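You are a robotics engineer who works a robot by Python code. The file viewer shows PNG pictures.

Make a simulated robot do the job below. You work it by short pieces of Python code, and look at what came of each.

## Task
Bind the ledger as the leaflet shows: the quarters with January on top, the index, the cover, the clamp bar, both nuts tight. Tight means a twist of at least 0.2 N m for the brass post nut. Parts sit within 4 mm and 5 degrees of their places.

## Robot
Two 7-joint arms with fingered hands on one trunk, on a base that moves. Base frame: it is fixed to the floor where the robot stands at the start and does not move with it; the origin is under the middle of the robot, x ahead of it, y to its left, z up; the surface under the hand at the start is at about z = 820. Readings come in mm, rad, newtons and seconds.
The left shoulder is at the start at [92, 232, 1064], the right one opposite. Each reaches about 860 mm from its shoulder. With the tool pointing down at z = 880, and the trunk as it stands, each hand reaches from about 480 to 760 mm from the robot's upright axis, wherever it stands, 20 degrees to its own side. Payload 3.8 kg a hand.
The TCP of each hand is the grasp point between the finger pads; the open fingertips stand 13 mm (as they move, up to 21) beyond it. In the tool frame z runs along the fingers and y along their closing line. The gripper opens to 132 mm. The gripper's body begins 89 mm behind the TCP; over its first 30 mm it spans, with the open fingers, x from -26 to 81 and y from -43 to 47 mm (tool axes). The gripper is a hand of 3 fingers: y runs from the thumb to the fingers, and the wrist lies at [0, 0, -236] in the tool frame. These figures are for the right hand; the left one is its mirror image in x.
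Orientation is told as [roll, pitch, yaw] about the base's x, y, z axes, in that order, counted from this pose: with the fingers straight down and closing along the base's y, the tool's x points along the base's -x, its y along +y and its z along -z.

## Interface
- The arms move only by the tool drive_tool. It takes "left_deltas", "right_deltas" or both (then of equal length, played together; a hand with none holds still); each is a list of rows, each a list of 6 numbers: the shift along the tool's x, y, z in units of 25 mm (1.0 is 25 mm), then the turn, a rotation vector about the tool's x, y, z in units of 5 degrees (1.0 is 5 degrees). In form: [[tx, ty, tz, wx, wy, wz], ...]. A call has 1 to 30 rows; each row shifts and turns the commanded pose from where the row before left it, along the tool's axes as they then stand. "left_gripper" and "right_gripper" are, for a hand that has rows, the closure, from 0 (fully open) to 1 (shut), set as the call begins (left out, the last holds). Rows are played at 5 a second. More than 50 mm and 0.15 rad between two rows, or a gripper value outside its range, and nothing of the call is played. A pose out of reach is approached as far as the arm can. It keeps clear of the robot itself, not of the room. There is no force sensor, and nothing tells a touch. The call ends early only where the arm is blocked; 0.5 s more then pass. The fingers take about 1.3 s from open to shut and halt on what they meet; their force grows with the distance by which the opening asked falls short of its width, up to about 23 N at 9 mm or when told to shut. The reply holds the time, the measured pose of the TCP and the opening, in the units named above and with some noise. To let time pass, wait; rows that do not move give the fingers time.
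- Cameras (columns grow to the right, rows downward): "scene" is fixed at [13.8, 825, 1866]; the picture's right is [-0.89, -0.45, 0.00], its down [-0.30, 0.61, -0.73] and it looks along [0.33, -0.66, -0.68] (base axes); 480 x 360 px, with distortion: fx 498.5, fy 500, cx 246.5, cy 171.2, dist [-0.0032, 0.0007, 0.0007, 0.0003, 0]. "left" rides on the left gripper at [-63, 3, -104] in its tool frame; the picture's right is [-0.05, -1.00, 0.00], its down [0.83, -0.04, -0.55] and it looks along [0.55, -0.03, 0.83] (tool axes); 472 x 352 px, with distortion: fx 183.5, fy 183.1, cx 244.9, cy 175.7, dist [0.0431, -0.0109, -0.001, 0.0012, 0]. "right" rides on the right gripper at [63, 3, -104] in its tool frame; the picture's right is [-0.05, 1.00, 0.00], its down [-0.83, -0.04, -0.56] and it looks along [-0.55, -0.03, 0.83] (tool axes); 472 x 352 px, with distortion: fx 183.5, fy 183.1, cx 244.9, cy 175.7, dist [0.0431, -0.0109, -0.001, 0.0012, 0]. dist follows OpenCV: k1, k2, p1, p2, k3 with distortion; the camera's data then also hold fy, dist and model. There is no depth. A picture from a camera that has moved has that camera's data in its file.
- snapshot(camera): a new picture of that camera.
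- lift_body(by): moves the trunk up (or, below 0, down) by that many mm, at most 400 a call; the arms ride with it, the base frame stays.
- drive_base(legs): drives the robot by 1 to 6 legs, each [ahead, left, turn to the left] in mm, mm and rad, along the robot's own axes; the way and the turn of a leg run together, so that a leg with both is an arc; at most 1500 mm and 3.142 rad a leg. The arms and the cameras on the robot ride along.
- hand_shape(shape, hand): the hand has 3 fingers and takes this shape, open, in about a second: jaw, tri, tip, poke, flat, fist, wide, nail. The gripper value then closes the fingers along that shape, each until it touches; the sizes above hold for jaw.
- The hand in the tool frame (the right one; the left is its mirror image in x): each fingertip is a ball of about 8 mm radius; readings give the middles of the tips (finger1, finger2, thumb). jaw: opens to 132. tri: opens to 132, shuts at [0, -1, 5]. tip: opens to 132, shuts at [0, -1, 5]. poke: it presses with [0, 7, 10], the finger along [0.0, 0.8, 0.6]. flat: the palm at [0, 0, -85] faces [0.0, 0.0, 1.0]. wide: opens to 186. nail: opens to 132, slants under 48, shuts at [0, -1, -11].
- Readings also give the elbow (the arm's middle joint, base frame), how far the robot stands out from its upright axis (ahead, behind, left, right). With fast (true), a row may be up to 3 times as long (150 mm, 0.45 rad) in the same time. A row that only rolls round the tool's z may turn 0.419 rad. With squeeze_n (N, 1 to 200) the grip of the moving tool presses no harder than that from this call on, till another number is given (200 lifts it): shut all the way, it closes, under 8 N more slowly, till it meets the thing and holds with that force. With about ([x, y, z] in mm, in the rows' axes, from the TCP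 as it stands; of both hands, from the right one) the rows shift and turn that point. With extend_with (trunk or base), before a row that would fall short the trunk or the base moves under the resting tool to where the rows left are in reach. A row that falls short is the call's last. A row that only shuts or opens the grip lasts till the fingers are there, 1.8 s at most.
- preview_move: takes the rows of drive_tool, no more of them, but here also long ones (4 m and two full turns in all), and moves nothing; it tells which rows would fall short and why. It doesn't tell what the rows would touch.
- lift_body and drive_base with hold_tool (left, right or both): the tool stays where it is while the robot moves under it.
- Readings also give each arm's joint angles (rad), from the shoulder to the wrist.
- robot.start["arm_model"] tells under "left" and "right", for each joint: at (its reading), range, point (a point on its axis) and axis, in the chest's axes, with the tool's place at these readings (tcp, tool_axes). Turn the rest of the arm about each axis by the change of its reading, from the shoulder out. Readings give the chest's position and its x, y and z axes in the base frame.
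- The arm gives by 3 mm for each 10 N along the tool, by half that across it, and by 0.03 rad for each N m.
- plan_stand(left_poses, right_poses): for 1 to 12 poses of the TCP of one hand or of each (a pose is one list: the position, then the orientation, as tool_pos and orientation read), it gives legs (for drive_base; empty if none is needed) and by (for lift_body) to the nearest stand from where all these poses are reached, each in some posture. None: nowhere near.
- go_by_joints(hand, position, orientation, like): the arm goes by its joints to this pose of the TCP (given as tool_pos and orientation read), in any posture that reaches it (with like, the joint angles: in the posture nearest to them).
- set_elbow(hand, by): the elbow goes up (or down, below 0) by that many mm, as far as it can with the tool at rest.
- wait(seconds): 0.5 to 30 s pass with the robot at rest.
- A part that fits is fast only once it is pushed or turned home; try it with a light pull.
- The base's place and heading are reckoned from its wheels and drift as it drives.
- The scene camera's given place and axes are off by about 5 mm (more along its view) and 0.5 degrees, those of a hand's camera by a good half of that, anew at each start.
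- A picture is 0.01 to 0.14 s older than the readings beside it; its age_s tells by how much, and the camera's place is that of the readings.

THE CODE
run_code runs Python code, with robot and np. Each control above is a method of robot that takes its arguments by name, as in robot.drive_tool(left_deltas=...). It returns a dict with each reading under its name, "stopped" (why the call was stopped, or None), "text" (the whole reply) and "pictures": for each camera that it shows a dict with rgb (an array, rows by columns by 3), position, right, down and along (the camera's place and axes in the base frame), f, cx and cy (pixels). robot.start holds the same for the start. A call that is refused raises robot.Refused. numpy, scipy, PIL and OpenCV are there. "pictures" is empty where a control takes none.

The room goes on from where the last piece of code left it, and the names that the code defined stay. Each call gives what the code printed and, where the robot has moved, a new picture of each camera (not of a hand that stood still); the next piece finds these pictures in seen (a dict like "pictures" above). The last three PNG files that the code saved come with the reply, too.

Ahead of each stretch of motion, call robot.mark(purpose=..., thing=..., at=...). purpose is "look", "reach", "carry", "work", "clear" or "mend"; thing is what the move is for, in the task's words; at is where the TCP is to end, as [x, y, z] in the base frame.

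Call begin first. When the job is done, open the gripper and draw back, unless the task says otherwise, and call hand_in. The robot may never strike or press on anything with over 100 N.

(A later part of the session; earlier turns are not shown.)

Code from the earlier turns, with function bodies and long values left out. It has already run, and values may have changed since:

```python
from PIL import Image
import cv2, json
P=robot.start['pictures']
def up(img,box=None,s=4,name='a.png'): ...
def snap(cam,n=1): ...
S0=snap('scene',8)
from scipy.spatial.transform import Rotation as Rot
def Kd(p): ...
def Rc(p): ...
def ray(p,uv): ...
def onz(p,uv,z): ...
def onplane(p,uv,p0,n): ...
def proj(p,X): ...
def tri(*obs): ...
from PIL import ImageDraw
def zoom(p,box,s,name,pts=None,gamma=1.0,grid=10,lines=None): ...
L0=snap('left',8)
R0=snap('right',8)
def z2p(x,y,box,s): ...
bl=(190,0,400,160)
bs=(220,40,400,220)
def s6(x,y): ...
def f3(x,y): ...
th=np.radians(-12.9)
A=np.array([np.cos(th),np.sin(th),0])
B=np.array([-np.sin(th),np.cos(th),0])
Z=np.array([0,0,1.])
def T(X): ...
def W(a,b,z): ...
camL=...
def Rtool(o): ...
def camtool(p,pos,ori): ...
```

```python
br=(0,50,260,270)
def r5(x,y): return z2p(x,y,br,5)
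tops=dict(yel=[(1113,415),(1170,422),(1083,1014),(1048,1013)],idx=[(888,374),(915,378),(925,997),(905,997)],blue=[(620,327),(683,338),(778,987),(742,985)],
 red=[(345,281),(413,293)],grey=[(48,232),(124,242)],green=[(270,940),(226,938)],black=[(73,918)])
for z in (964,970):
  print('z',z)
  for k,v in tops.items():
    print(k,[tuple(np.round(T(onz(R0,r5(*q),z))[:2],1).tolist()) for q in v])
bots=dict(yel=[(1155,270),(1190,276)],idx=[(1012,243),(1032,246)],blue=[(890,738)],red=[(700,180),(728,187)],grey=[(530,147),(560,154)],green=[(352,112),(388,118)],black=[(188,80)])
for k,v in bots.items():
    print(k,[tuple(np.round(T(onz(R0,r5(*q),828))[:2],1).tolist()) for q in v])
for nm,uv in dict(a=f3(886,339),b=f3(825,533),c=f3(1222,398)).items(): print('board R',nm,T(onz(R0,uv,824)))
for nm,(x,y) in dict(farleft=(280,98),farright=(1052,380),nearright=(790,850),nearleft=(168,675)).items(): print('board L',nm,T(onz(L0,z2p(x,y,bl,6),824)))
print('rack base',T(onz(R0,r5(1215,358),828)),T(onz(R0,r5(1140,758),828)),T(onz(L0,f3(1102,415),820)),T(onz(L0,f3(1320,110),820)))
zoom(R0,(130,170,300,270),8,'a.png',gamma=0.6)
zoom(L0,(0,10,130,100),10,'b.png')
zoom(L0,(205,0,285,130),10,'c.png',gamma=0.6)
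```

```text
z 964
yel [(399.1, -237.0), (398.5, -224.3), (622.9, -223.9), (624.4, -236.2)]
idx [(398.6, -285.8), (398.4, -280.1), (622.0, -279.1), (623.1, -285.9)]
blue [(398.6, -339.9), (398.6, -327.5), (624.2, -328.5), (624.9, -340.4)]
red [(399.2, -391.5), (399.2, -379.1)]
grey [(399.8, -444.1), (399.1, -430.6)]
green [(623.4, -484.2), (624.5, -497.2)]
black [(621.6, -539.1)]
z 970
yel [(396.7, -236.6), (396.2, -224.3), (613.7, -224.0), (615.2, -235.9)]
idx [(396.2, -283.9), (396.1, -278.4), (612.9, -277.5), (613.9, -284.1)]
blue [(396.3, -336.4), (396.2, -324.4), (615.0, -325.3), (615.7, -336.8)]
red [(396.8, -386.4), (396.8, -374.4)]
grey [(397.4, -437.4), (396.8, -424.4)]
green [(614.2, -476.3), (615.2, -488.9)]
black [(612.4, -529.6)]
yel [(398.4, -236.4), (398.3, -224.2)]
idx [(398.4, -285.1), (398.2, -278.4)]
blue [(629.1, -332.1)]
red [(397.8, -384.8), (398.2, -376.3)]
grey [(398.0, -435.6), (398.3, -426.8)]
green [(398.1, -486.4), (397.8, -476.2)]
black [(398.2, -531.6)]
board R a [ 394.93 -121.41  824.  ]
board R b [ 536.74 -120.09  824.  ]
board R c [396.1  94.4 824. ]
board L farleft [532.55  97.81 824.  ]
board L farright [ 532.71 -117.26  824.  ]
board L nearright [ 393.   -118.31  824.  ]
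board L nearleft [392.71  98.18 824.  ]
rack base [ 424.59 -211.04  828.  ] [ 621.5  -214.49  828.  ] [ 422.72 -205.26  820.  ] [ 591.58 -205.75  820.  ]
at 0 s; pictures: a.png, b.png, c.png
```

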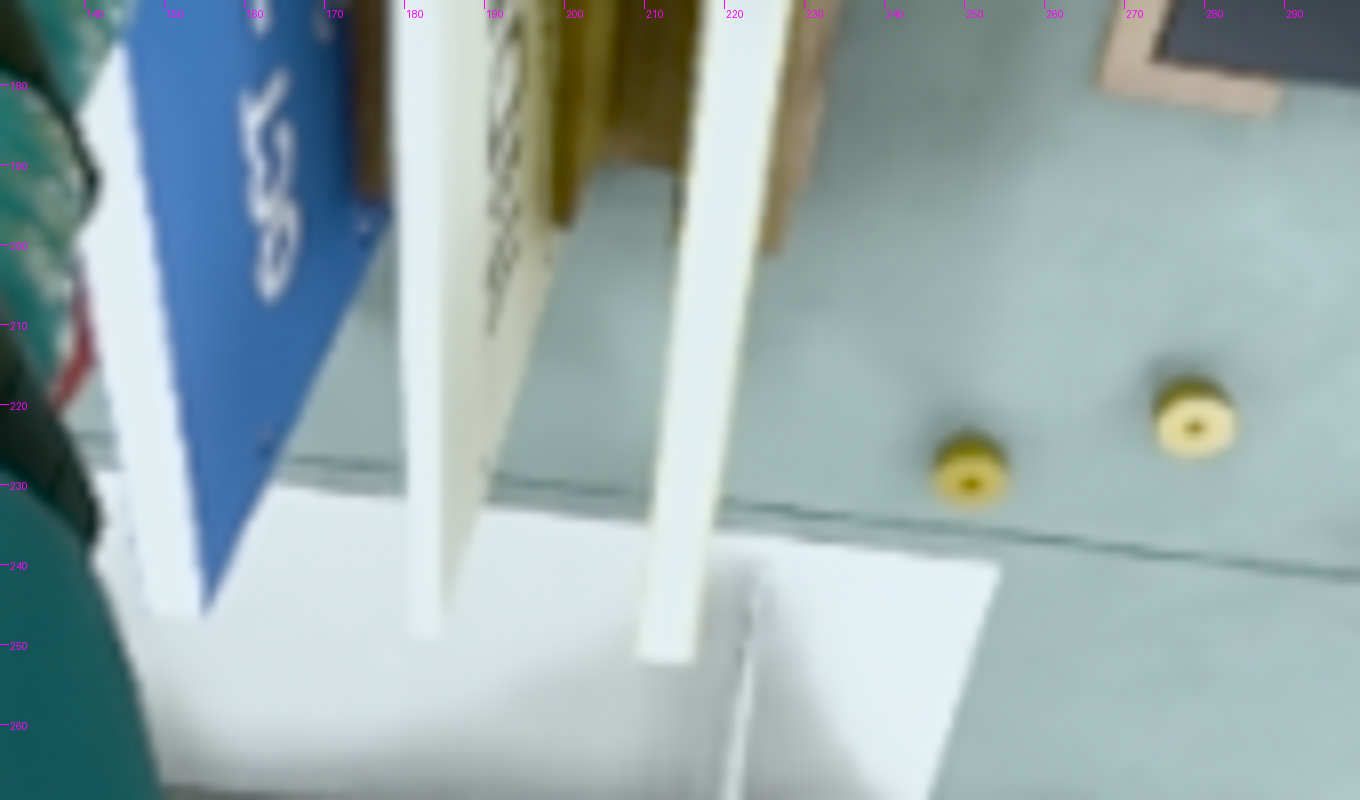

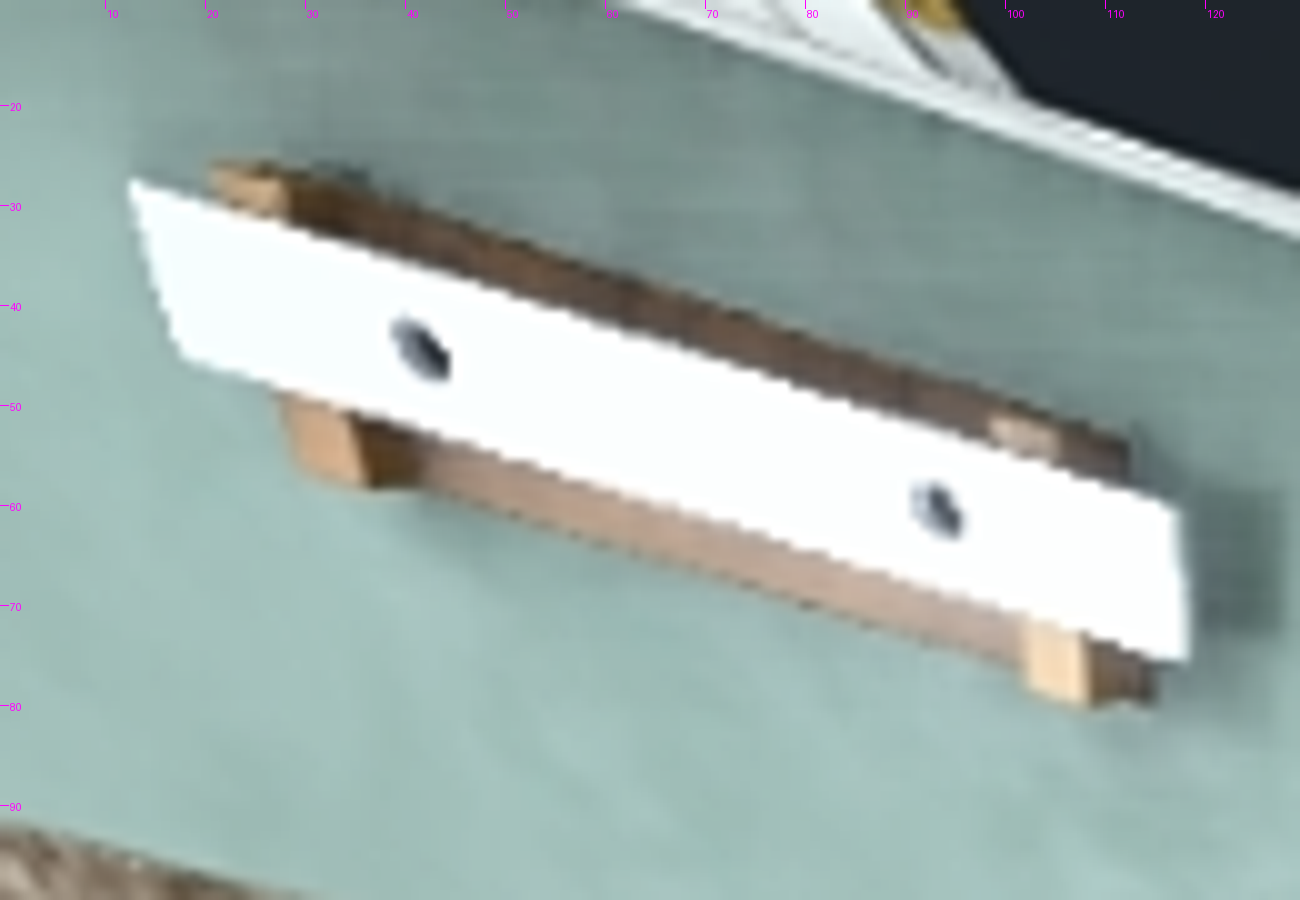

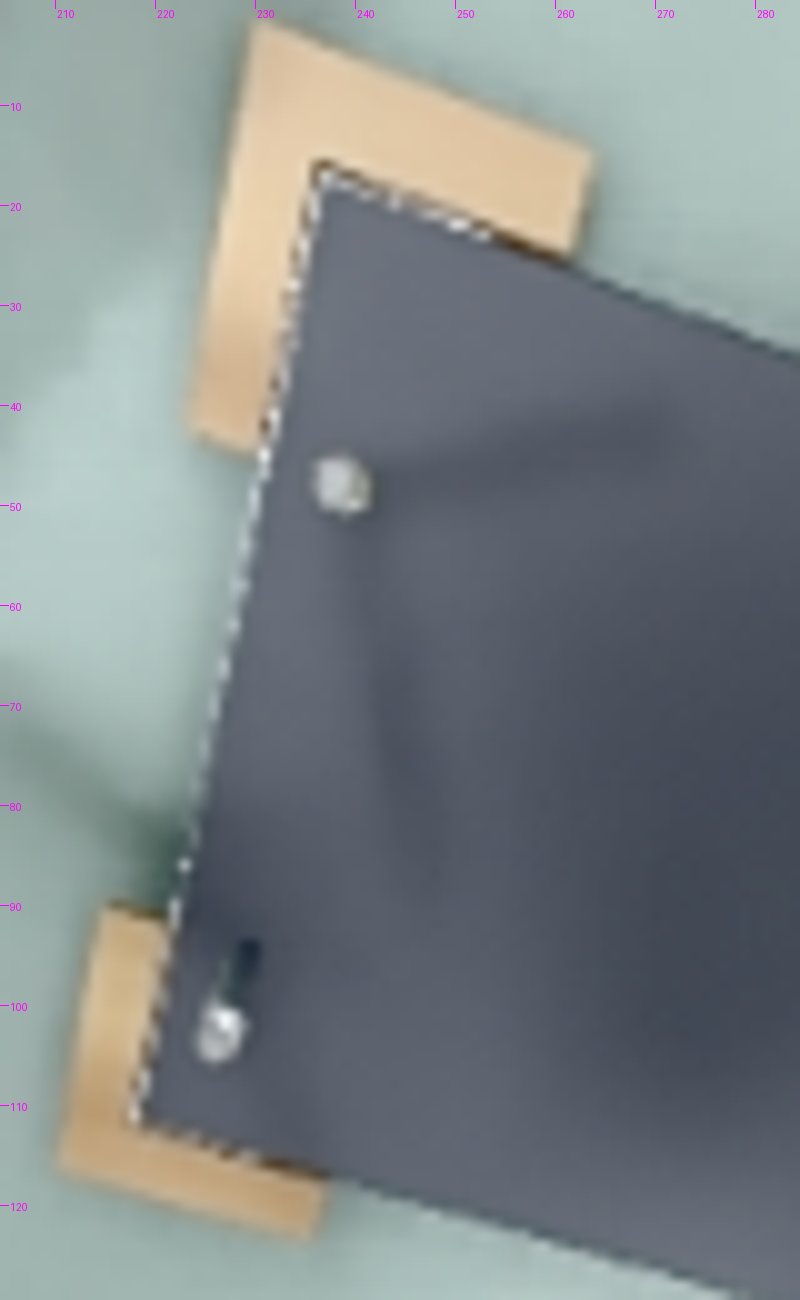

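```python
from scipy.spatial.transform import Slerp
def ori_of(R): return Rot.from_matrix(R@np.diag([-1,1,-1.])).as_euler('xyz')
def frame(y,z):
    z=np.array(z,float);z/=np.linalg.norm(z);y=np.array(y,float);y=y-z*(y@z);y/=np.linalg.norm(y)
    return np.array([np.cross(y,z),y,z]).T
def look(cam,n=8):
    acc=None;ps=[];Rs=[];rd=[]
    for i in range(n):
        r=robot.snapshot(camera=cam);p=r['pictures'][cam]
        a=p['rgb'].astype(float);acc=a if acc is None else acc+a
        ps.append(p['position']);Rs.append(Rc(p));rd.append(r)
    p=dict(p);p['f64']=acc/n;p['rgb']=np.clip(acc/n+.5,0,255).astype(np.uint8)
    p['position']=np.mean(ps,0);M=Rot.from_matrix(Rs).mean().as_matrix()
    p['right'],p['down'],p['along']=M.T
    p['pos_sd']=np.std(ps,0);p['rd']=rd
    return p
q=look('left',20); print(q['pos_sd'],q['position']); print(q['rd'][0].keys()); print(q['rd'][0]['text'])
print([r.get('left_tool_pos') for r in q['rd'][:5]])
```

```text
[0. 0. 0.] [ 500.6  -38.3 1179.8]
dict_keys(['stopped', 'text', 'taken', 'pictures'])
taken
[None, None, None, None, None]
at 0 s; pictures: none, as the robot has not moved
```

```python
st=robot.start
CMD={h:(np.array(st[h+'_tool_pos'],float),Rtool([0,0,0])) for h in ('left','right')}
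LAST=st; LOG=[]
def row(p0,R0_,p1,R1):
    return list(R0_.T@(p1-p0)/25.)+list(Rot.from_matrix(R0_.T@R1).as_rotvec()/np.radians(5))
def rows_of(start,poses):
    out=[];p,R=start
    for p1,R1 in poses: out.append([float(x) for x in row(p,R,p1,R1)]);p,R=p1,R1
    return out
def dense(start,wps,blend=0.0):
    P_=[start]+list(wps);ps=[];Rs=[]
    for (p0,Ra),(p1,Rb) in zip(P_[:-1],P_[1:]):
        w=Rot.from_matrix(Ra.T@Rb).as_rotvec();c=max(np.linalg.norm(p1-p0),np.linalg.norm(w)*330,1e-3)
        n=max(2,int(c))
        for t in np.arange(n)/n: ps.append(p0+t*(p1-p0));Rs.append(Ra@Rot.from_rotvec(w*t).as_matrix())
    ps.append(P_[-1][0]);Rs.append(P_[-1][1]);ps=np.array(ps);Rs=np.array(Rs)
    if blend>0:
        N=len(ps);p2=ps.copy();R2=Rs.copy()
        for i in range(N):
            k=int(min(blend,i,N-1-i))
            if k>0:
                p2[i]=ps[i-k:i+k+1].mean(0);u,s,vt=np.linalg.svd(Rs[i-k:i+k+1].mean(0));R2[i]=u@vt
        ps,Rs=p2,R2
    dw=Rot.from_matrix(np.einsum('nji,njk->nik',Rs[:-1],Rs[1:])).magnitude()
    s=np.r_[0,np.cumsum(np.maximum(np.maximum(np.linalg.norm(np.diff(ps,axis=0),axis=1),dw*330),1e-6))]
    return ps,Rs,s
def prof(n):
    t=(np.arange(n)+.5)/n; ramp=min(0.5,2.5/n); v=np.minimum(1,np.minimum(t,1-t)/ramp+0.12); return np.cumsum(v)/v.sum()
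def nrows(L,v):
    n=1
    while np.max(np.diff(np.r_[0,prof(n)]))*L>v: n+=1
    return n
def sample(d,n):
    ps,Rs,s=d;out=[];sl=Slerp(s,Rot.from_matrix(Rs))
    for f in prof(n):
        x=min(f*s[-1],s[-1]);out.append((np.array([np.interp(x,s,ps[:,k]) for k in range(3)]),sl(x).as_matrix()))
    return out
def report(r):
    print('t',r.get('time_s'),'stopped',r['stopped'])
    for h in ('left','right'):
        if h+'_tool_pos' not in r: continue
        p=np.array(r[h+'_tool_pos']);R=Rtool(r[h+'_orientation'])
        print(h,'T',T(p),'err',T(p-CMD[h][0]),'roterr deg',np.degrees(T(Rot.from_matrix(R@CMD[h][1].T).as_rotvec())),'open',r[h+'_opening'],'q',np.array(r[h+'_joint angles']),'elb',T(r[h+'_elbow']).round())
def play(seq,lg=None,rg=None,quiet=False,**kw):
    global LAST
    n=len(next(iter(seq.values())));i=0;first=True
    while i<n:
        j=min(n,i+30);a=dict(kw)
        for h,ps in seq.items(): a[h+'_deltas']=rows_of(CMD[h],ps[i:j])
        if first and lg is not None: a['left_gripper']=lg
        if first and rg is not None: a['right_gripper']=rg
        r=robot.drive_tool(**a);first=False
        for h,ps in seq.items(): CMD[h]=ps[j-1]
        LAST=r;LOG.append(r);i=j
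        if r['stopped']: print('STOPPED',r['text']);break
    if not quiet: report(r)
    return r
def plan(left=None,right=None,v=42,blend=0,n=None,start=None):
    start=start or CMD
    D={h:dense(start[h],w,blend) for h,w in (('left',left),('right',right)) if w is not None}
    n=max([nrows(d[2][-1],v) for d in D.values()]+[n or 1])
    return {h:sample(d,n) for h,d in D.items()}
def move(left=None,right=None,v=42,blend=0,n=None,**kw): return play(plan(left,right,v,blend,n),**kw)
def preview(left=None,right=None):
    a={}
    if left is not None:a['left_deltas']=rows_of(CMD['left'],left)
    if right is not None:a['right_deltas']=rows_of(CMD['right'],right)
    r=robot.preview_move(**a);print(r['text']);return r
TH=np.radians(20);UR=-15;UL=28;DEP=20
SB=dict(yel=-229.5,idx=-280,blue=-329.5,red=-379.5,green=-480,black=-530)
def secframe(psi):
    u=A*np.cos(psi)+B*np.sin(psi);return u,Z,-A*np.sin(psi)+B*np.cos(psi)
def rgrip(c,psi=0,up=0):
    u,v,n=secframe(psi);return (c+UR*u+(70-DEP+up)*v,frame(n,-v*np.cos(TH)+u*np.sin(TH)))
def lgrip(c,psi,back=0):
    u,v,n=secframe(psi);return (c+UL*u+back*n,frame(-v,-n))
PSI=np.radians(40);HC=W(480,-150,1062)
RP=frame(-A,-Z)
for k in ('blue','black','yel'):
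    c=W(505,SB[k],899)
    Rr=[rgrip(c,0,60),rgrip(c),rgrip(c,0,163),rgrip(HC,PSI),rgrip(HC,PSI),rgrip(HC,PSI),rgrip(HC,PSI,60),rgrip(c,0,60),rgrip(c,0,60)]
    Ll=[lgrip(HC,PSI,150)]*4+[lgrip(HC,PSI,0)]*3+[(W(462.7,17.5,930),RP),(W(462.7,17.5,835),RP)]
    r=preview(Ll,Rr)
print(r.keys())
```

```text
left hand would fall short: row 1, 2, 3, 4 (row 1: joint 4 at its end (1 is at the shoulder); short by 6.0 mm and 0.122 rad; another posture of the arm reaches the last pose; with extend_with the robot looks for a place from which the rows are in reach)
left fingertips at the last pose, as now bent (base frame): [[385.0, -59.0, 831.0], [380.0, -82.0, 831.0], [528.0, -104.0, 832.0]]
right fingertips at the last pose, as now bent (base frame): [[410.0, -357.0, 1001.0], [432.0, -362.0, 1009.0], [388.0, -505.0, 1006.0]]
left hand would fall short: row 1, 2, 3, 4 (row 1: joint 4 at its end (1 is at the shoulder); short by 6.0 mm and 0.122 rad; another posture of the arm reaches the last pose; with extend_with the robot looks for a place from which the rows are in reach)
left fingertips at the last pose, as now bent (base frame): [[385.0, -59.0, 831.0], [380.0, -82.0, 831.0], [528.0, -104.0, 832.0]]
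right fingertips at the last pose, as now bent (base frame): [[365.0, -552.0, 1001.0], [387.0, -558.0, 1009.0], [343.0, -700.0, 1006.0]]
left hand would fall short: row 1, 2, 3, 4 (row 1: joint 4 at its end (1 is at the shoulder); short by 6.0 mm and 0.122 rad; another posture of the arm reaches the last pose; with extend_with the robot looks for a place from which the rows are in reach)
left fingertips at the last pose, as now bent (base frame): [[385.0, -59.0, 831.0], [380.0, -82.0, 831.0], [528.0, -104.0, 832.0]]
right fingertips at the last pose, as now bent (base frame): [[433.0, -260.0, 1001.0], [455.0, -265.0, 1009.0], [410.0, -407.0, 1006.0]]
dict_keys(['stopped', 'text', 'left hand would fall short', 'left fingertips at the last pose, as now bent (base frame)', 'right fingertips at the last pose, as now bent (base frame)', 'pictures'])
at 0 s; pictures: scene
```

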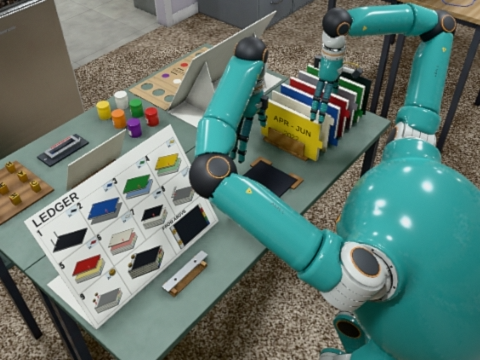

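```python
PSI=np.radians(25);HC=W(510,-150,1062)
for k in ('blue','black','yel'):
    c=W(505,SB[k],899)
    Rr=[rgrip(c,0,60),rgrip(c),rgrip(c,0,163),rgrip(HC,PSI),rgrip(HC,PSI),rgrip(HC,PSI),rgrip(HC,PSI,50),rgrip(c,0,60),rgrip(c,0,60),rgrip(c,0,60),rgrip(c,0,60)]
    Ll=[lgrip(HC,PSI,90)]*4+[lgrip(HC,PSI,0)]*3+[(W(462.7,17.5,930),RP),(W(462.7,17.5,835),RP),(W(462.7,17.5,930),RP),lgrip(HC,PSI,90)]
    r=preview(Ll,Rr)
```

```text
every row is in reach
left fingertips at the last pose, as now bent (base frame): [[485.0, -169.0, 989.0], [461.0, -174.0, 989.0], [473.0, -171.0, 1138.0]]
right fingertips at the last pose, as now bent (base frame): [[410.0, -357.0, 1001.0], [432.0, -362.0, 1009.0], [388.0, -505.0, 1006.0]]
every row is in reach
left fingertips at the last pose, as now bent (base frame): [[485.0, -169.0, 989.0], [461.0, -174.0, 989.0], [473.0, -171.0, 1138.0]]
right fingertips at the last pose, as now bent (base frame): [[365.0, -552.0, 1001.0], [387.0, -557.0, 1009.0], [343.0, -700.0, 1006.0]]
every row is in reach
left fingertips at the last pose, as now bent (base frame): [[485.0, -169.0, 989.0], [461.0, -174.0, 989.0], [473.0, -171.0, 1138.0]]
right fingertips at the last pose, as now bent (base frame): [[433.0, -260.0, 1001.0], [455.0, -265.0, 1009.0], [410.0, -407.0, 1006.0]]
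at 0 s; pictures: scene
```

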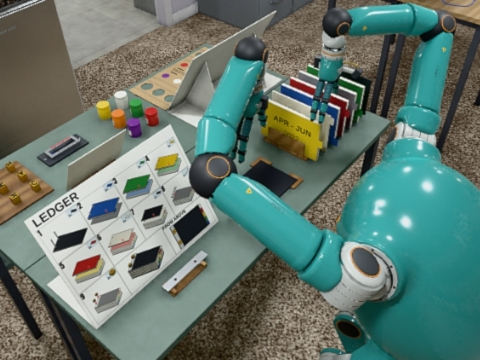

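```python
cb=W(505,SB['blue'],899)
robot.mark(purpose='reach',thing='OCT-DEC quarter (blue); left hand sights the posts on the way',at=rgrip(cb,0,60)[0].tolist())
r=robot.hand_shape(shape='wide',hand='left');LOG.append(r);print(r['text'])
r=move(left=[(W(462.7,22,920),RP)],right=[rgrip(cb,0,60)],rg=0.77)
print(r['text'])
L1=look('left');R1=look('right');S1=look('scene')
for h,p in (('left',L1),('right',R1)): print(camtool(p,r[h+'_tool_pos'],r[h+'_orientation']),camtool(p,CMD[h][0],ori_of(CMD[h][1]))[0])
zoom(L1,(0,0,472,352),3,'a.png',grid=20);zoom(R1,(0,0,472,352),3,'b.png',grid=20);zoom(S1,(120,0,420,260),4,'c.png',grid=20)
```

```text
time_s: 0.9
left_tool_pos: [437.9, -41.7, 1074.3]
left_orientation: [0.0, 0.0, 0.001]
left_opening: 186.0
left_shape: wide
left_fingertips: [[-11.9, 102.2, -11.9], [11.8, 102.6, -11.6], [0.2, -101.3, -15.2]]
left_joint angles: [2.471, 0.628, -1.133, 1.436, -1.161, 1.892, -0.098]
left_elbow: [381.6, 230.7, 1206.9]
right_tool_pos: [327.6, -293.1, 1057.0]
right_orientation: [-0.001, 0.001, 0.0]
right_opening: 132.3
right_shape: jaw
right_fingertips: [[11.7, 73.4, 5.1], [-12.3, 74.7, 5.1], [0.4, -75.2, 3.9]]
right_joint angles: [0.805, 2.244, 0.288, 2.103, -0.731, 1.684, 2.382]
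right_elbow: [109.6, -492.5, 1236.8]
trunk travel left (down, up): [-350.0, 132.0]
robot x, y, heading: [-1.6, 1.6, 0.001]
stands out: [525.0, 280.0, 307.0, 572.0]
chest position: [46.3, -0.3, 1049.1]
chest axes: [[0.874, 0.0, -0.4859], [0.0, 1.0, 0.0], [0.4859, 0.0, 0.874]]
t 3.9 stopped None
left T [462.71  21.34 920.4 ] err [ 0.01 -0.66  0.4 ] roterr deg [-0.06 -0.06  0.31] open 184.3 q [ 2.4   0.55 -1.47  1.52 -1.22  1.5   1.25] elb [ 338.  294. 1171.]
right T [ 489.88 -331.09 1010.  ] err [-0.12 -1.59  1.  ] roterr deg [0.16 0.12 0.41] open 30.5 q [ 1.44  2.35 -0.7   2.15 -1.14  1.29  2.22] elb [ 155. -489. 1217.]
time_s: 3.9
left_tool_pos: [455.8, -82.5, 920.4]
left_orientation: [-0.001, 0.001, 1.351]
left_opening: 184.3
left_shape: wide
left_fingertips: [[-12.2, 100.0, -11.0], [11.6, 100.3, -10.8], [-0.4, -102.4, -15.2]]
left_joint angles: [2.396, 0.548, -1.473, 1.525, -1.22, 1.496, 1.248]
left_elbow: [395.3, 211.4, 1170.8]
right_tool_pos: [403.6, -432.1, 1010.0]
right_orientation: [0.003, -0.347, -0.219]
right_opening: 30.5
right_shape: jaw
right_fingertips: [[11.6, 22.3, 4.8], [-12.0, 23.4, 4.6], [-0.8, -23.8, 4.5]]
right_joint angles: [1.44, 2.346, -0.698, 2.147, -1.136, 1.286, 2.218]
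right_elbow: [41.5, -510.9, 1216.8]
left joints allow a turn about the tool's z of: [4.189, -2.269]
right joints allow a turn about the tool's z of: [0.873, -5.236]
trunk travel left (down, up): [-350.0, 132.0]
robot x, y, heading: [-1.6, 1.6, 0.001]
stands out: [569.0, 280.0, 300.0, 586.0]
chest position: [46.3, -0.3, 1048.8]
chest axes: [[0.8739, 0.0, -0.4862], [0.0, 1.0, 0.0], [0.4862, 0.0, 0.8739]]
(array([ -63.1 ,    2.74, -103.77]), array([[-0.05,  0.83,  0.55],
       [-1.  , -0.04, -0.03],
       [ 0.  , -0.55,  0.83]])) [ -62.52    3.17 -104.1 ]
(array([  64.9 ,    4.08, -103.74]), array([[-0.05, -0.83, -0.55],
       [ 1.  , -0.05, -0.03],
       [-0.  , -0.56,  0.83]])) [  64.48    1.58 -104.88]
at 4 s; pictures: scene, right, left, a.png, b.png, c.png
```

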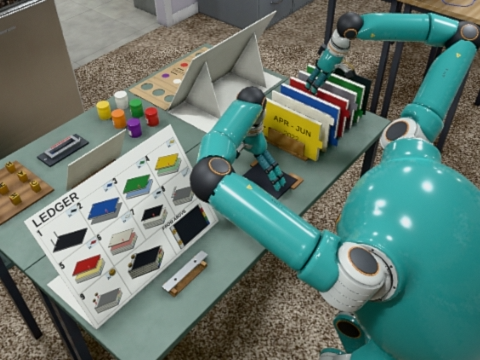

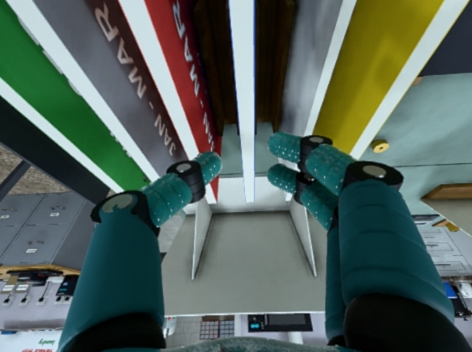

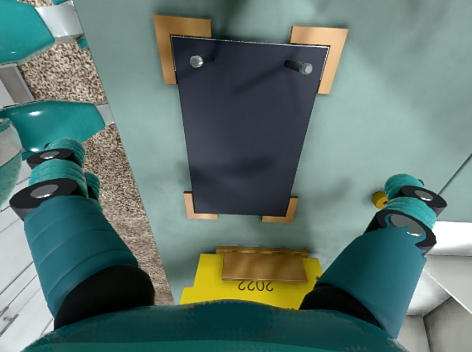

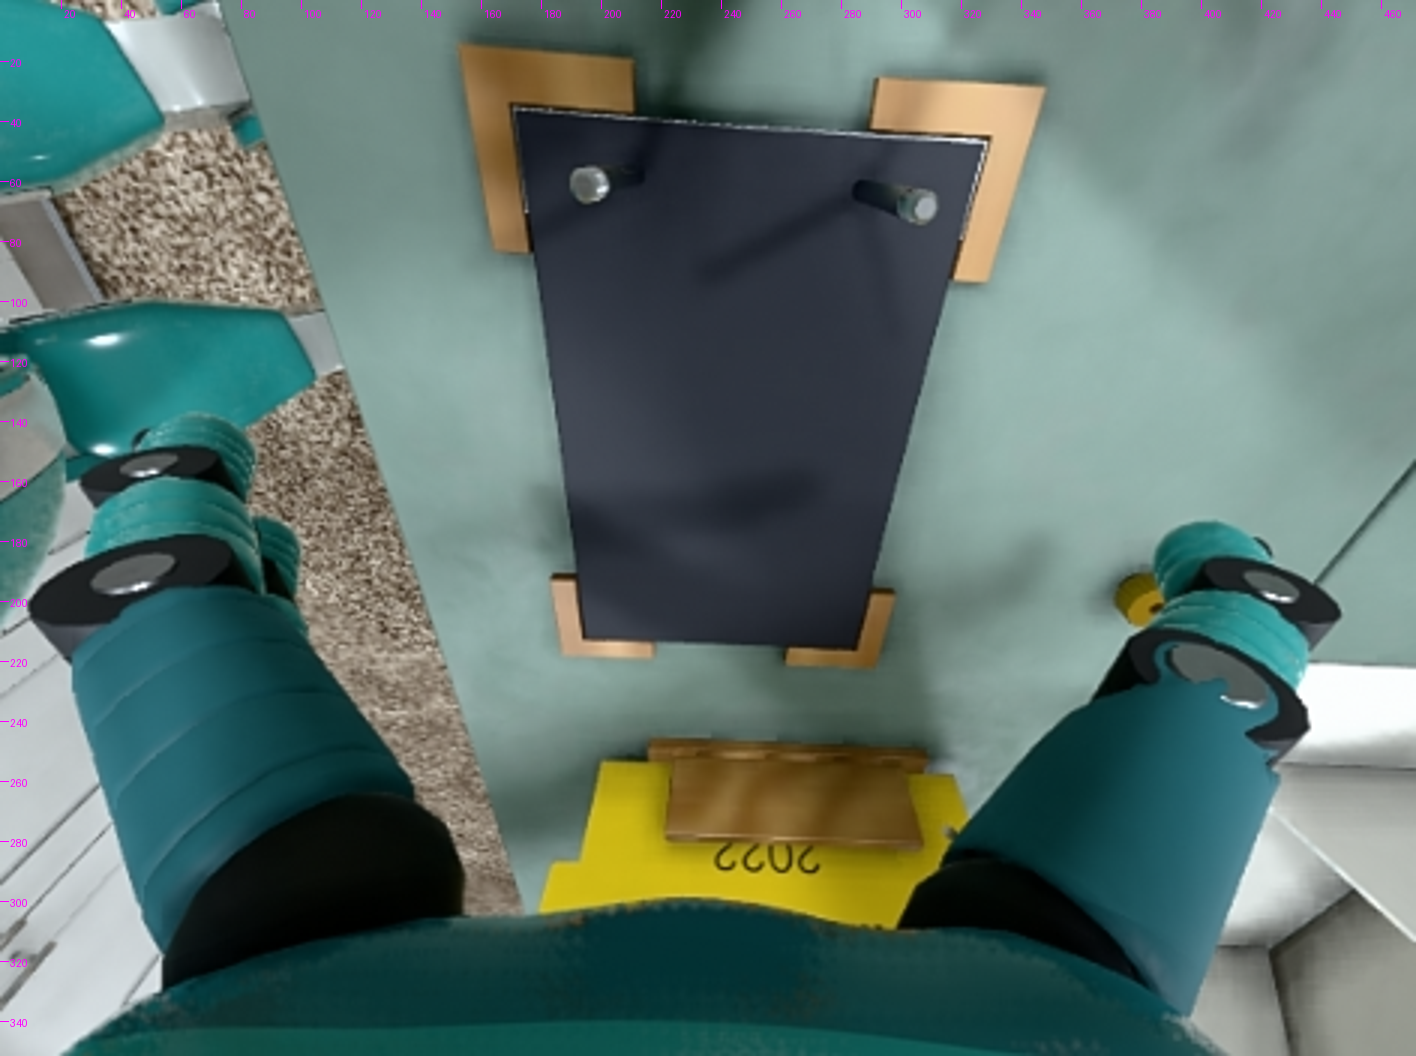

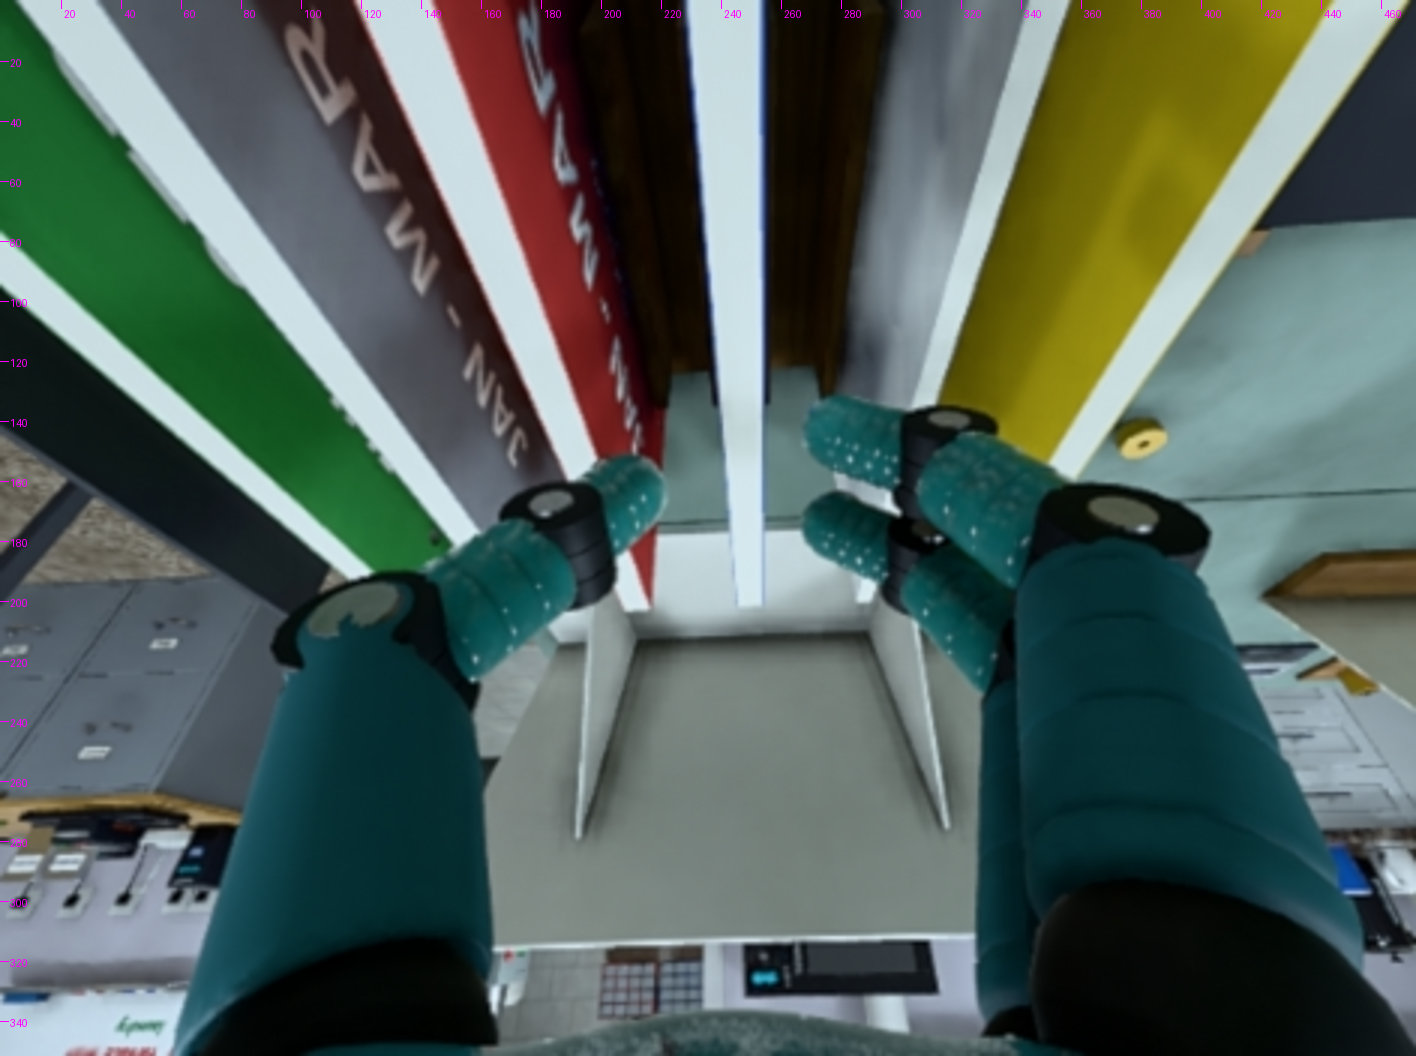

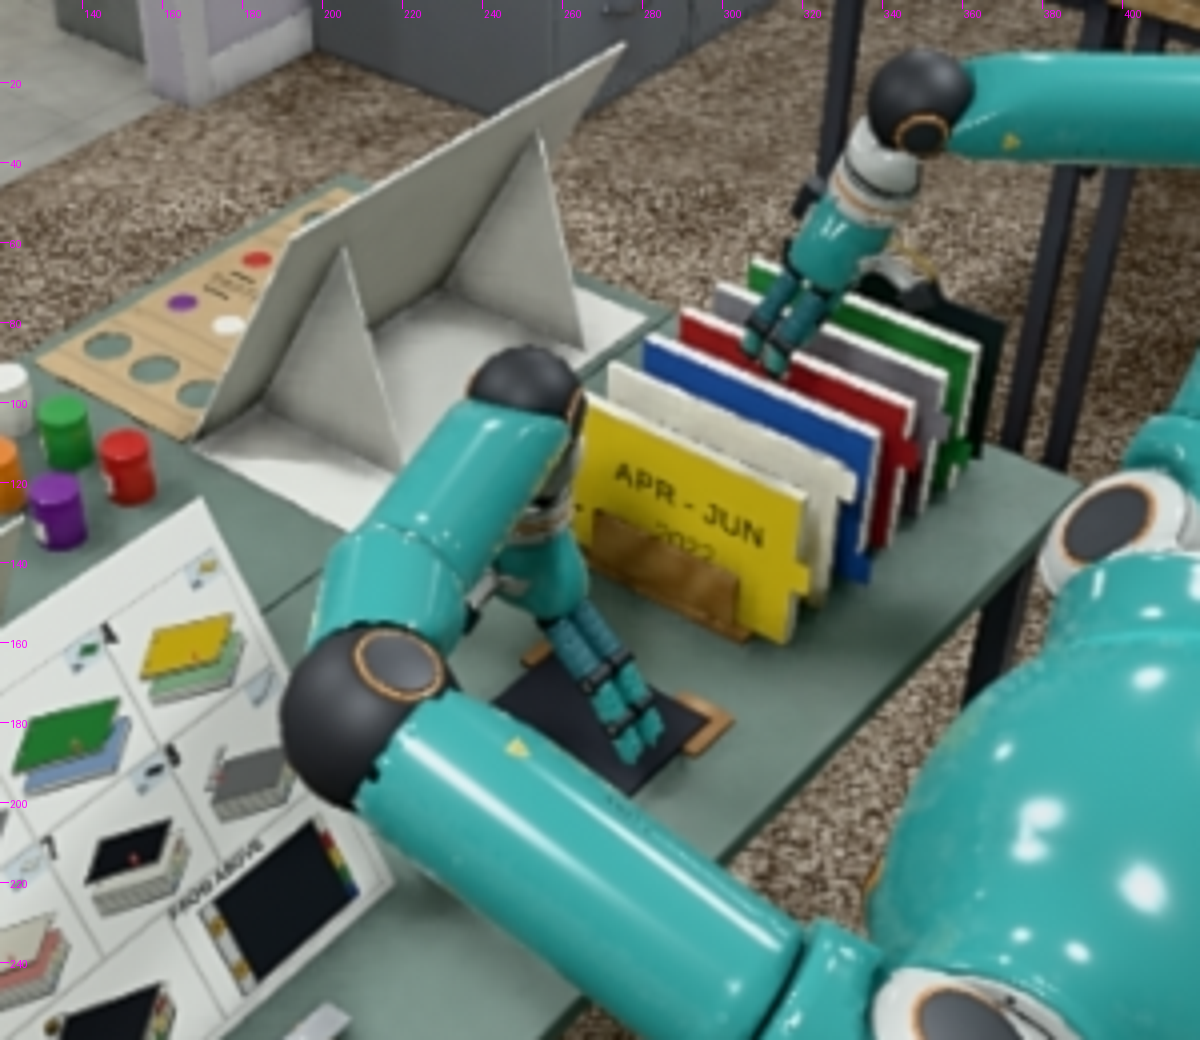

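```python
def toolcam(p,r,h):
    c,M=camtool(p,r[h+'_tool_pos'],r[h+'_orientation']);q=dict(p);q['position']=c;q['right'],q['down'],q['along']=M.T;return q
cR=toolcam(R1,r,'right');cL=toolcam(L1,r,'left')
ex=np.array([1.,0,0])
for x in (7,9,11):
    print(x,'th j3',onplane(cR,f3(552,502),[x,0,0],ex),'j2',onplane(cR,f3(357,607),[x,0,0],ex),'f j3',onplane(cR,f3(955,419),[12+x,0,0],ex),'j2',onplane(cR,f3(1122,513),[12+x,0,0],ex),'f2 j3',onplane(cR,f3(928,535),[-12+x,0,0],ex))
for x in (7,9,11):
    print(x,'L th j3',onplane(cL,f3(1270,585),[-x,0,0],ex),'j2',onplane(cL,f3(1217,673),[-x,0,0],ex),'f j3',onplane(cL,f3(150,463),[-12-x,0,0],ex),'j2',onplane(cL,f3(132,574),[-12-x,0,0],ex))
def sphere_outline(cam,c,rad):
    o=np.array(cam['position']);d=np.array(c)-o;D=np.linalg.norm(d);d/=D
    e1=np.cross(d,[0,1,0.1]);e1/=np.linalg.norm(e1);e2=np.cross(d,e1);al=np.arcsin(rad/D)
    t=np.linspace(0,2*np.pi,40)
    return proj(cam,o+100*(np.cos(al)*d+np.sin(al)*(np.cos(t)[:,None]*e1+np.sin(t)[:,None]*e2)))
zoom(R1,(140,110,340,240),7,'a.png',lines=[sphere_outline(cR,c,8) for c in r['right_fingertips']],gamma=0.7)
zoom(L1,(0,110,472,260),3,'b.png',lines=[sphere_outline(cL,c,8) for c in r['left_fingertips']])
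zoom(L1,(160,25,340,95),8,'c.png',gamma=0.6)
```

```text
7 th j3 [  7.   -37.94  -3.58] j2 [  7.   -61.02 -34.94] f j3 [19.   45.58  1.08] j2 [ 19.    57.09 -35.52] f2 j3 [-5.   41.92 -4.88]
9 th j3 [  9.   -36.49  -7.04] j2 [  9.   -58.77 -37.31] f j3 [21.   43.77 -3.49] j2 [ 21.    54.78 -38.49] f2 j3 [-3.   40.84 -7.71]
11 th j3 [ 11.   -35.03 -10.5 ] j2 [ 11.   -56.52 -39.69] f j3 [23.   41.97 -8.05] j2 [ 23.    52.47 -41.46] f2 j3 [ -1.    39.75 -10.53]
7 L th j3 [ -7.   -89.51 -29.66] j2 [ -7.   -65.89 -50.12] f j3 [-19.    90.   -26.49] j2 [-19.    70.22 -52.41]
9 L th j3 [ -9.   -86.22 -32.3 ] j2 [ -9.   -63.44 -52.04] f j3 [-21.    86.04 -30.  ] j2 [-21.    67.16 -54.74]
11 L th j3 [-11.   -82.93 -34.94] j2 [-11.   -61.   -53.95] f j3 [-23.    82.09 -33.5 ] j2 [-23.    64.1  -57.07]
at 4 s; pictures: a.png, b.png, c.png
```

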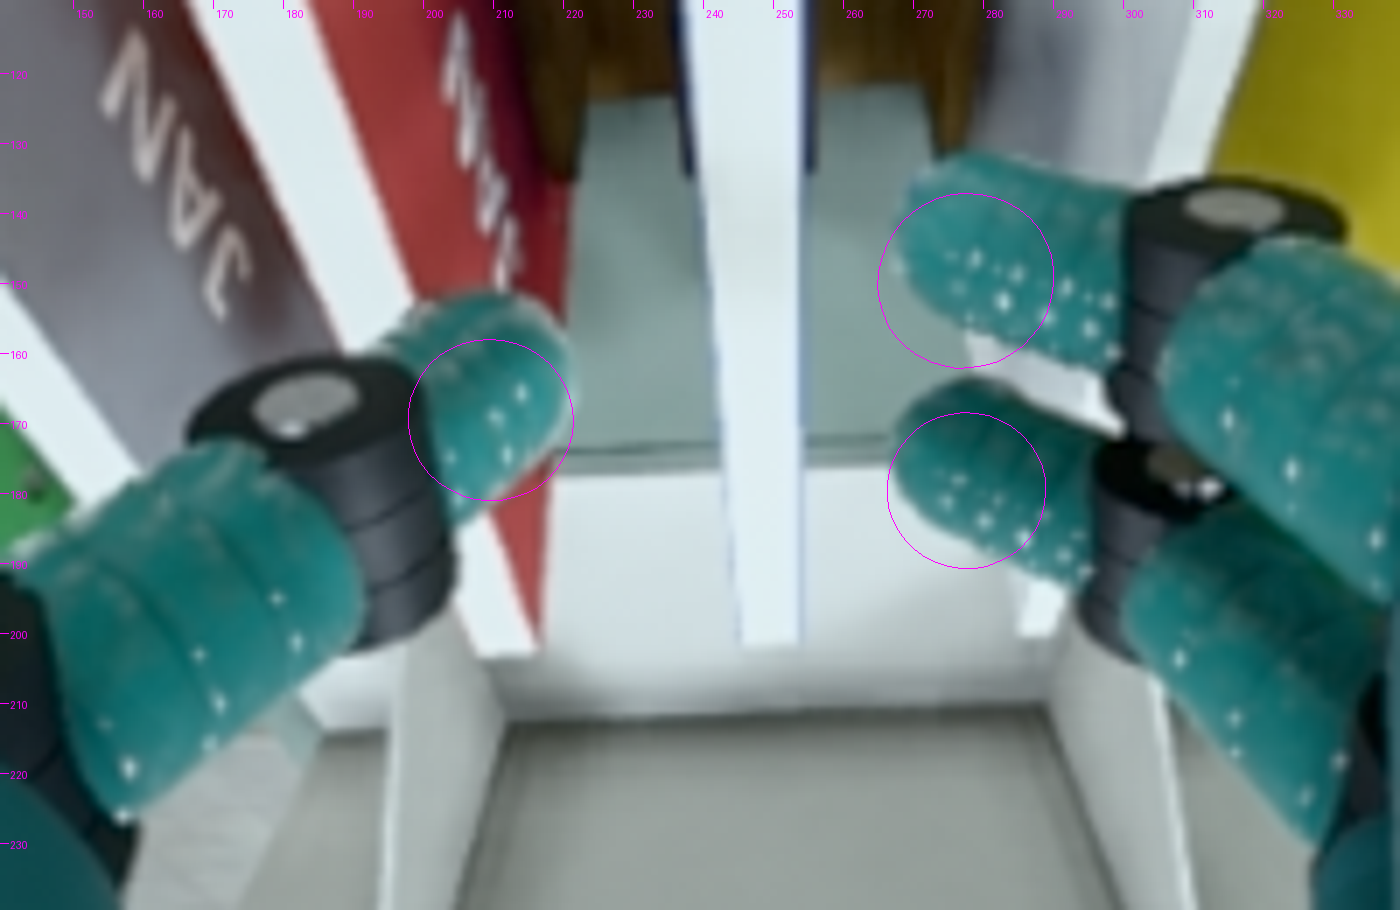

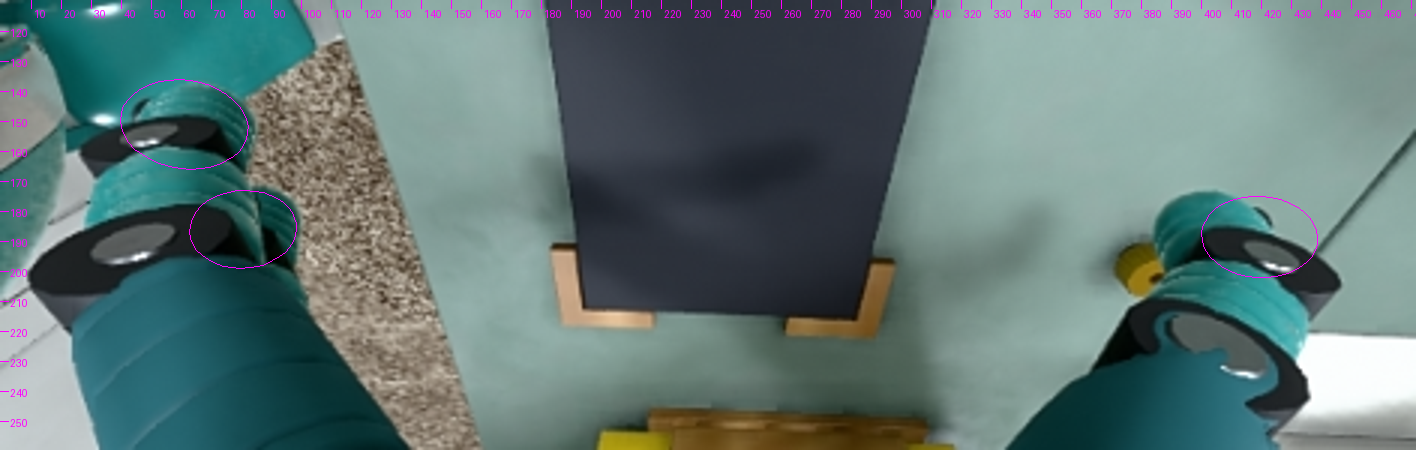

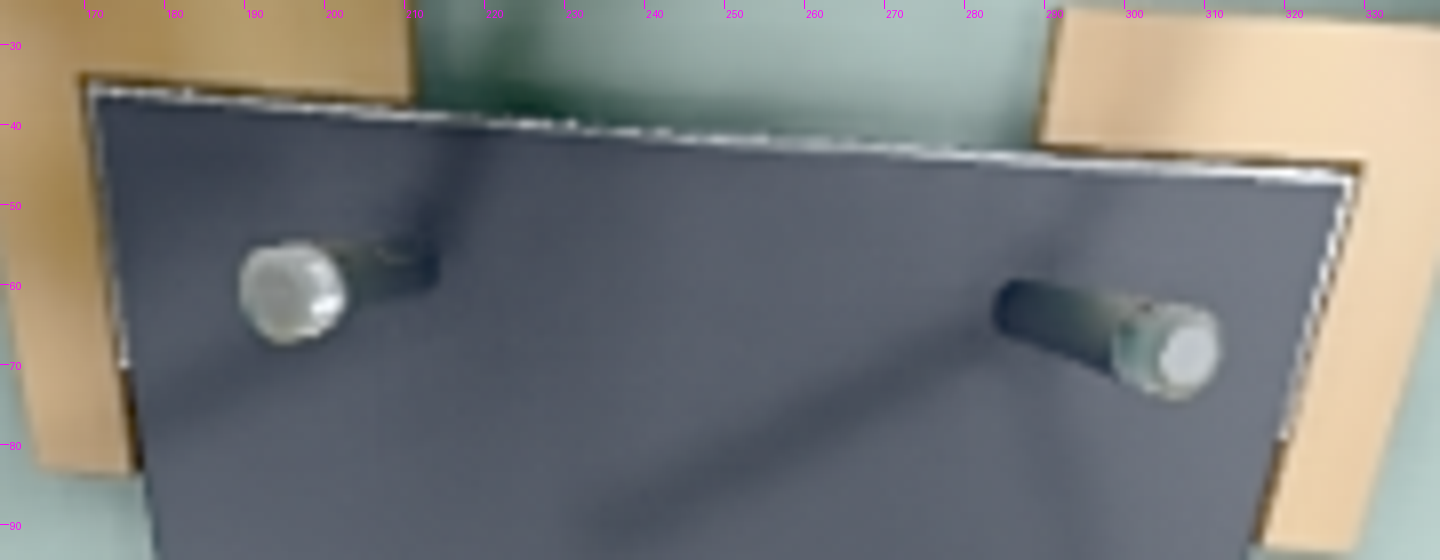

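```python
zoom(L1,(175,180,305,230),10,'a.png',gamma=0.7)
for z in (822,824,826):
  print(z,'corners',[T(onz(L1,uv,z))[:2] for uv in [(170.8,35.2),(328.8,46.3),f3(856,648),f3(584,637)]],'bases',[T(onz(L1,uv,z))[:2] for uv in [(211.3,57.8),(287.2,62.4)]])
for z in (880,885,890,895,900): print(z,'tops',[T(onz(L1,uv,z))[:2] for uv in [(194.8,61),(307.5,68.7)]],'L0',[T(onz(L0,uv,z))[:2] for uv in [(226.3,103),(238.5,47.8)]])
# rack from R1
g=R1['f64'].mean(2)
def span(v,u0,u1,th=150):
    rowv=R1['f64'][v,u0:u1].min(1); m=rowv>th; i=np.where(m)[0]; 
    a=i[0];b=i[-1]
    return u0+a-(rowv[a]-th)/(rowv[a]-rowv[a-1]),u0+b+(rowv[b]-th)/(rowv[b]-rowv[b+1])
for nm,v,u0,u1 in [('blue',5,215,270),('blue',100,225,265),('blue',195,235,262),('red',5,110,160),('red',100,155,190),('idx',5,330,365),('idx',100,305,335),('yel',10,420,470),('yel',100,360,405),('grey',20,15,70),('green',110,5,50)]:
    try:
        s=span(v,u0,u1,140);print(nm,v,np.round(s,1),[T(onz(R1,(u,v),968))[:2] for u in s])
    except Exception as e: print(nm,e)
print('blue far',[T(onz(R1,(249.7,201.7),z)) for z in (966,968,970)],tri((R1,(253.8,201.6)),(R0,r5(778,987))))
print(T(tri((R1,(253.8,201.6)),(R0,r5(778,987)))[0]))
print('nut',tri((R1,f3(1145,443)),(R0,(278.7,222.7))),T(tri((R1,f3(1145,443)),(R0,(278.7,222.7)),(L1,f3(1160,607)))[0]))
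```

```text
822 corners [array([394.95,  91.75]), array([533.18,  91.56]), array([ 532.55, -120.39]), array([ 393.76, -120.44])] bases [array([428.91,  77.89]), array([498.91,  78.17])]
824 corners [array([395.59,  91.68]), array([532.45,  91.49]), array([ 531.83, -118.36]), array([ 394.41, -118.42])] bases [array([429.22,  77.95]), array([498.52,  78.23])]
826 corners [array([396.23,  91.61]), array([531.72,  91.42]), array([ 531.11, -116.33]), array([ 395.06, -116.39])] bases [array([429.52,  78.02]), array([498.13,  78.29])]
880 tops [array([426.79,  77.37]), array([501.83,  77.11])] L0 [array([426.06,  83.97]), array([497.49,  83.4 ])]
885 tops [array([427.93,  77.61]), array([500.36,  77.37])] L0 [array([427.24,  83.81]), array([497.47,  83.25])]
890 tops [array([429.06,  77.86]), array([498.89,  77.62])] L0 [array([428.41,  83.65]), array([497.45,  83.1 ])]
895 tops [array([430.2 ,  78.11]), array([497.42,  77.88])] L0 [array([429.59,  83.49]), array([497.44,  82.95])]
900 tops [array([431.33,  78.36]), array([495.96,  78.14])] L0 [array([430.76,  83.33]), array([497.42,  82.8 ])]
blue 5 [229.  252.9] [array([ 417.07, -333.91]), array([ 417.62, -322.65])]
blue 100 [236.9 253.6] [array([ 464.68, -333.93]), array([ 465.34, -322.5 ])]
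blue index 27 is out of bounds for axis 0 with size 27
red 5 [120.6 145.5] [array([ 415.08, -384.15]), array([ 415.48, -372.72])]
red 100 [162.6 179.6] [array([ 462.15, -384.26]), array([ 462.67, -372.86])]
idx 5 [341.2 354.2] [array([ 420.05, -280.93]), array([ 420.44, -274.75])]
idx 100 [304.9 322.6] [array([ 467.65, -287.04]), array([ 468.52, -274.82])]
yel 10 [438.3 461.2] [array([ 424.84, -233.23]), array([ 425.46, -221.97])]
yel 100 [382.5 399.6] [array([ 471.62, -233.48]), array([ 472.53, -221.71])]
grey 20 [20.4 46.1] [array([ 418.45, -435.01]), array([ 419.03, -422.78])]
green 110 [17.9 35.3] [array([ 465.38, -484.9 ]), array([ 465.92, -473.47])]
blue far [array([ 615.59, -328.47,  966.  ]), array([ 611.87, -328.46,  968.  ]), array([ 608.16, -328.45,  970.  ])] (array([ 522.63, -451.6 ,  970.97]), [1.8, 1.8])
[ 610.26 -323.53  970.97]
nut (array([ 621.72, -224.  ,  841.78]), [1.7, 1.7]) [661.16 -75.26 834.97]
at 4 s; pictures: a.png
```

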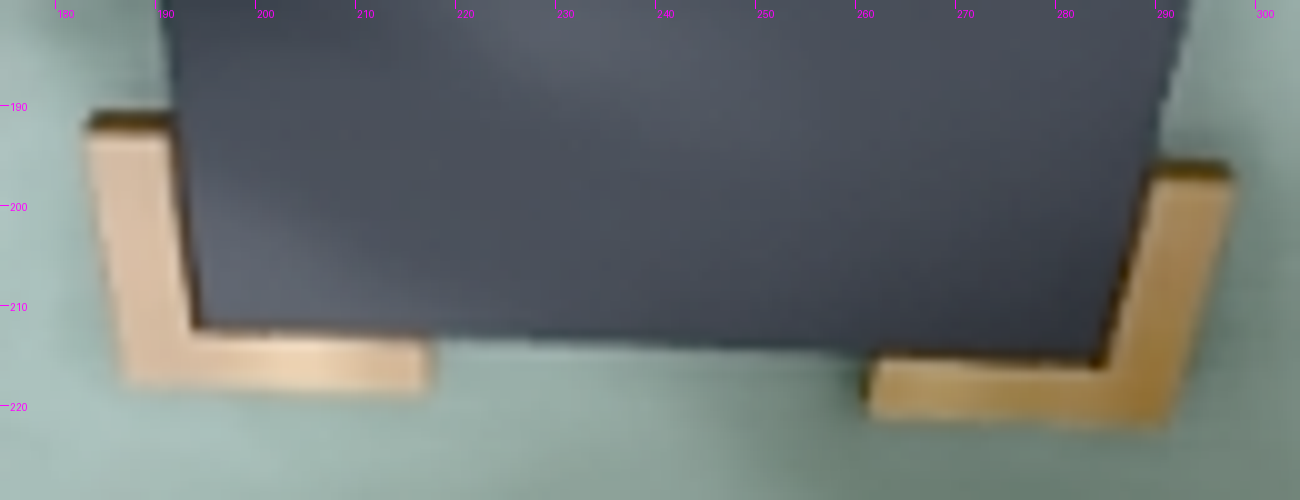

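```python
TH=np.radians(12);DEP=9
SB=dict(yel=-228.2,idx=-278.4,blue=-328.7,red=-378.8,green=-479.3,black=-529.5)
cb=W(505,SB['blue']+1.2,899)
robot.mark(purpose='reach',thing='OCT-DEC quarter (blue)',at=rgrip(cb)[0].tolist())
r=move(right=[rgrip(cb,0,25),rgrip(cb)],rg=0.82,v=18,blend=10)
print(r['right_fingertips'])
R2=look('right');zoom(R2,(120,60,370,260),5,'a.png',gamma=0.7)
```

```text
t 5.6 stopped None
left T [462.69  21.44 920.6 ] err [-0.01 -0.56  0.6 ] roterr deg [-0.11 -0.11  0.13] open 184.3 q [ 2.4   0.55 -1.47  1.52 -1.22  1.5   1.25] elb [ 338.  294. 1171.]
right T [ 489.43 -329.55  959.4 ] err [-0.57 -2.05 -0.6 ] roterr deg [ 0.06 -0.09 -0.09] open 23.7 q [ 1.36  2.24 -0.72  2.12 -1.17  1.32  2.25] elb [ 188. -493. 1203.]
[[12.4, 20.3, 4.8], [-12.2, 19.5, 4.7], [0.4, -20.2, 4.4]]
at 6 s; pictures: scene, right, a.png
```

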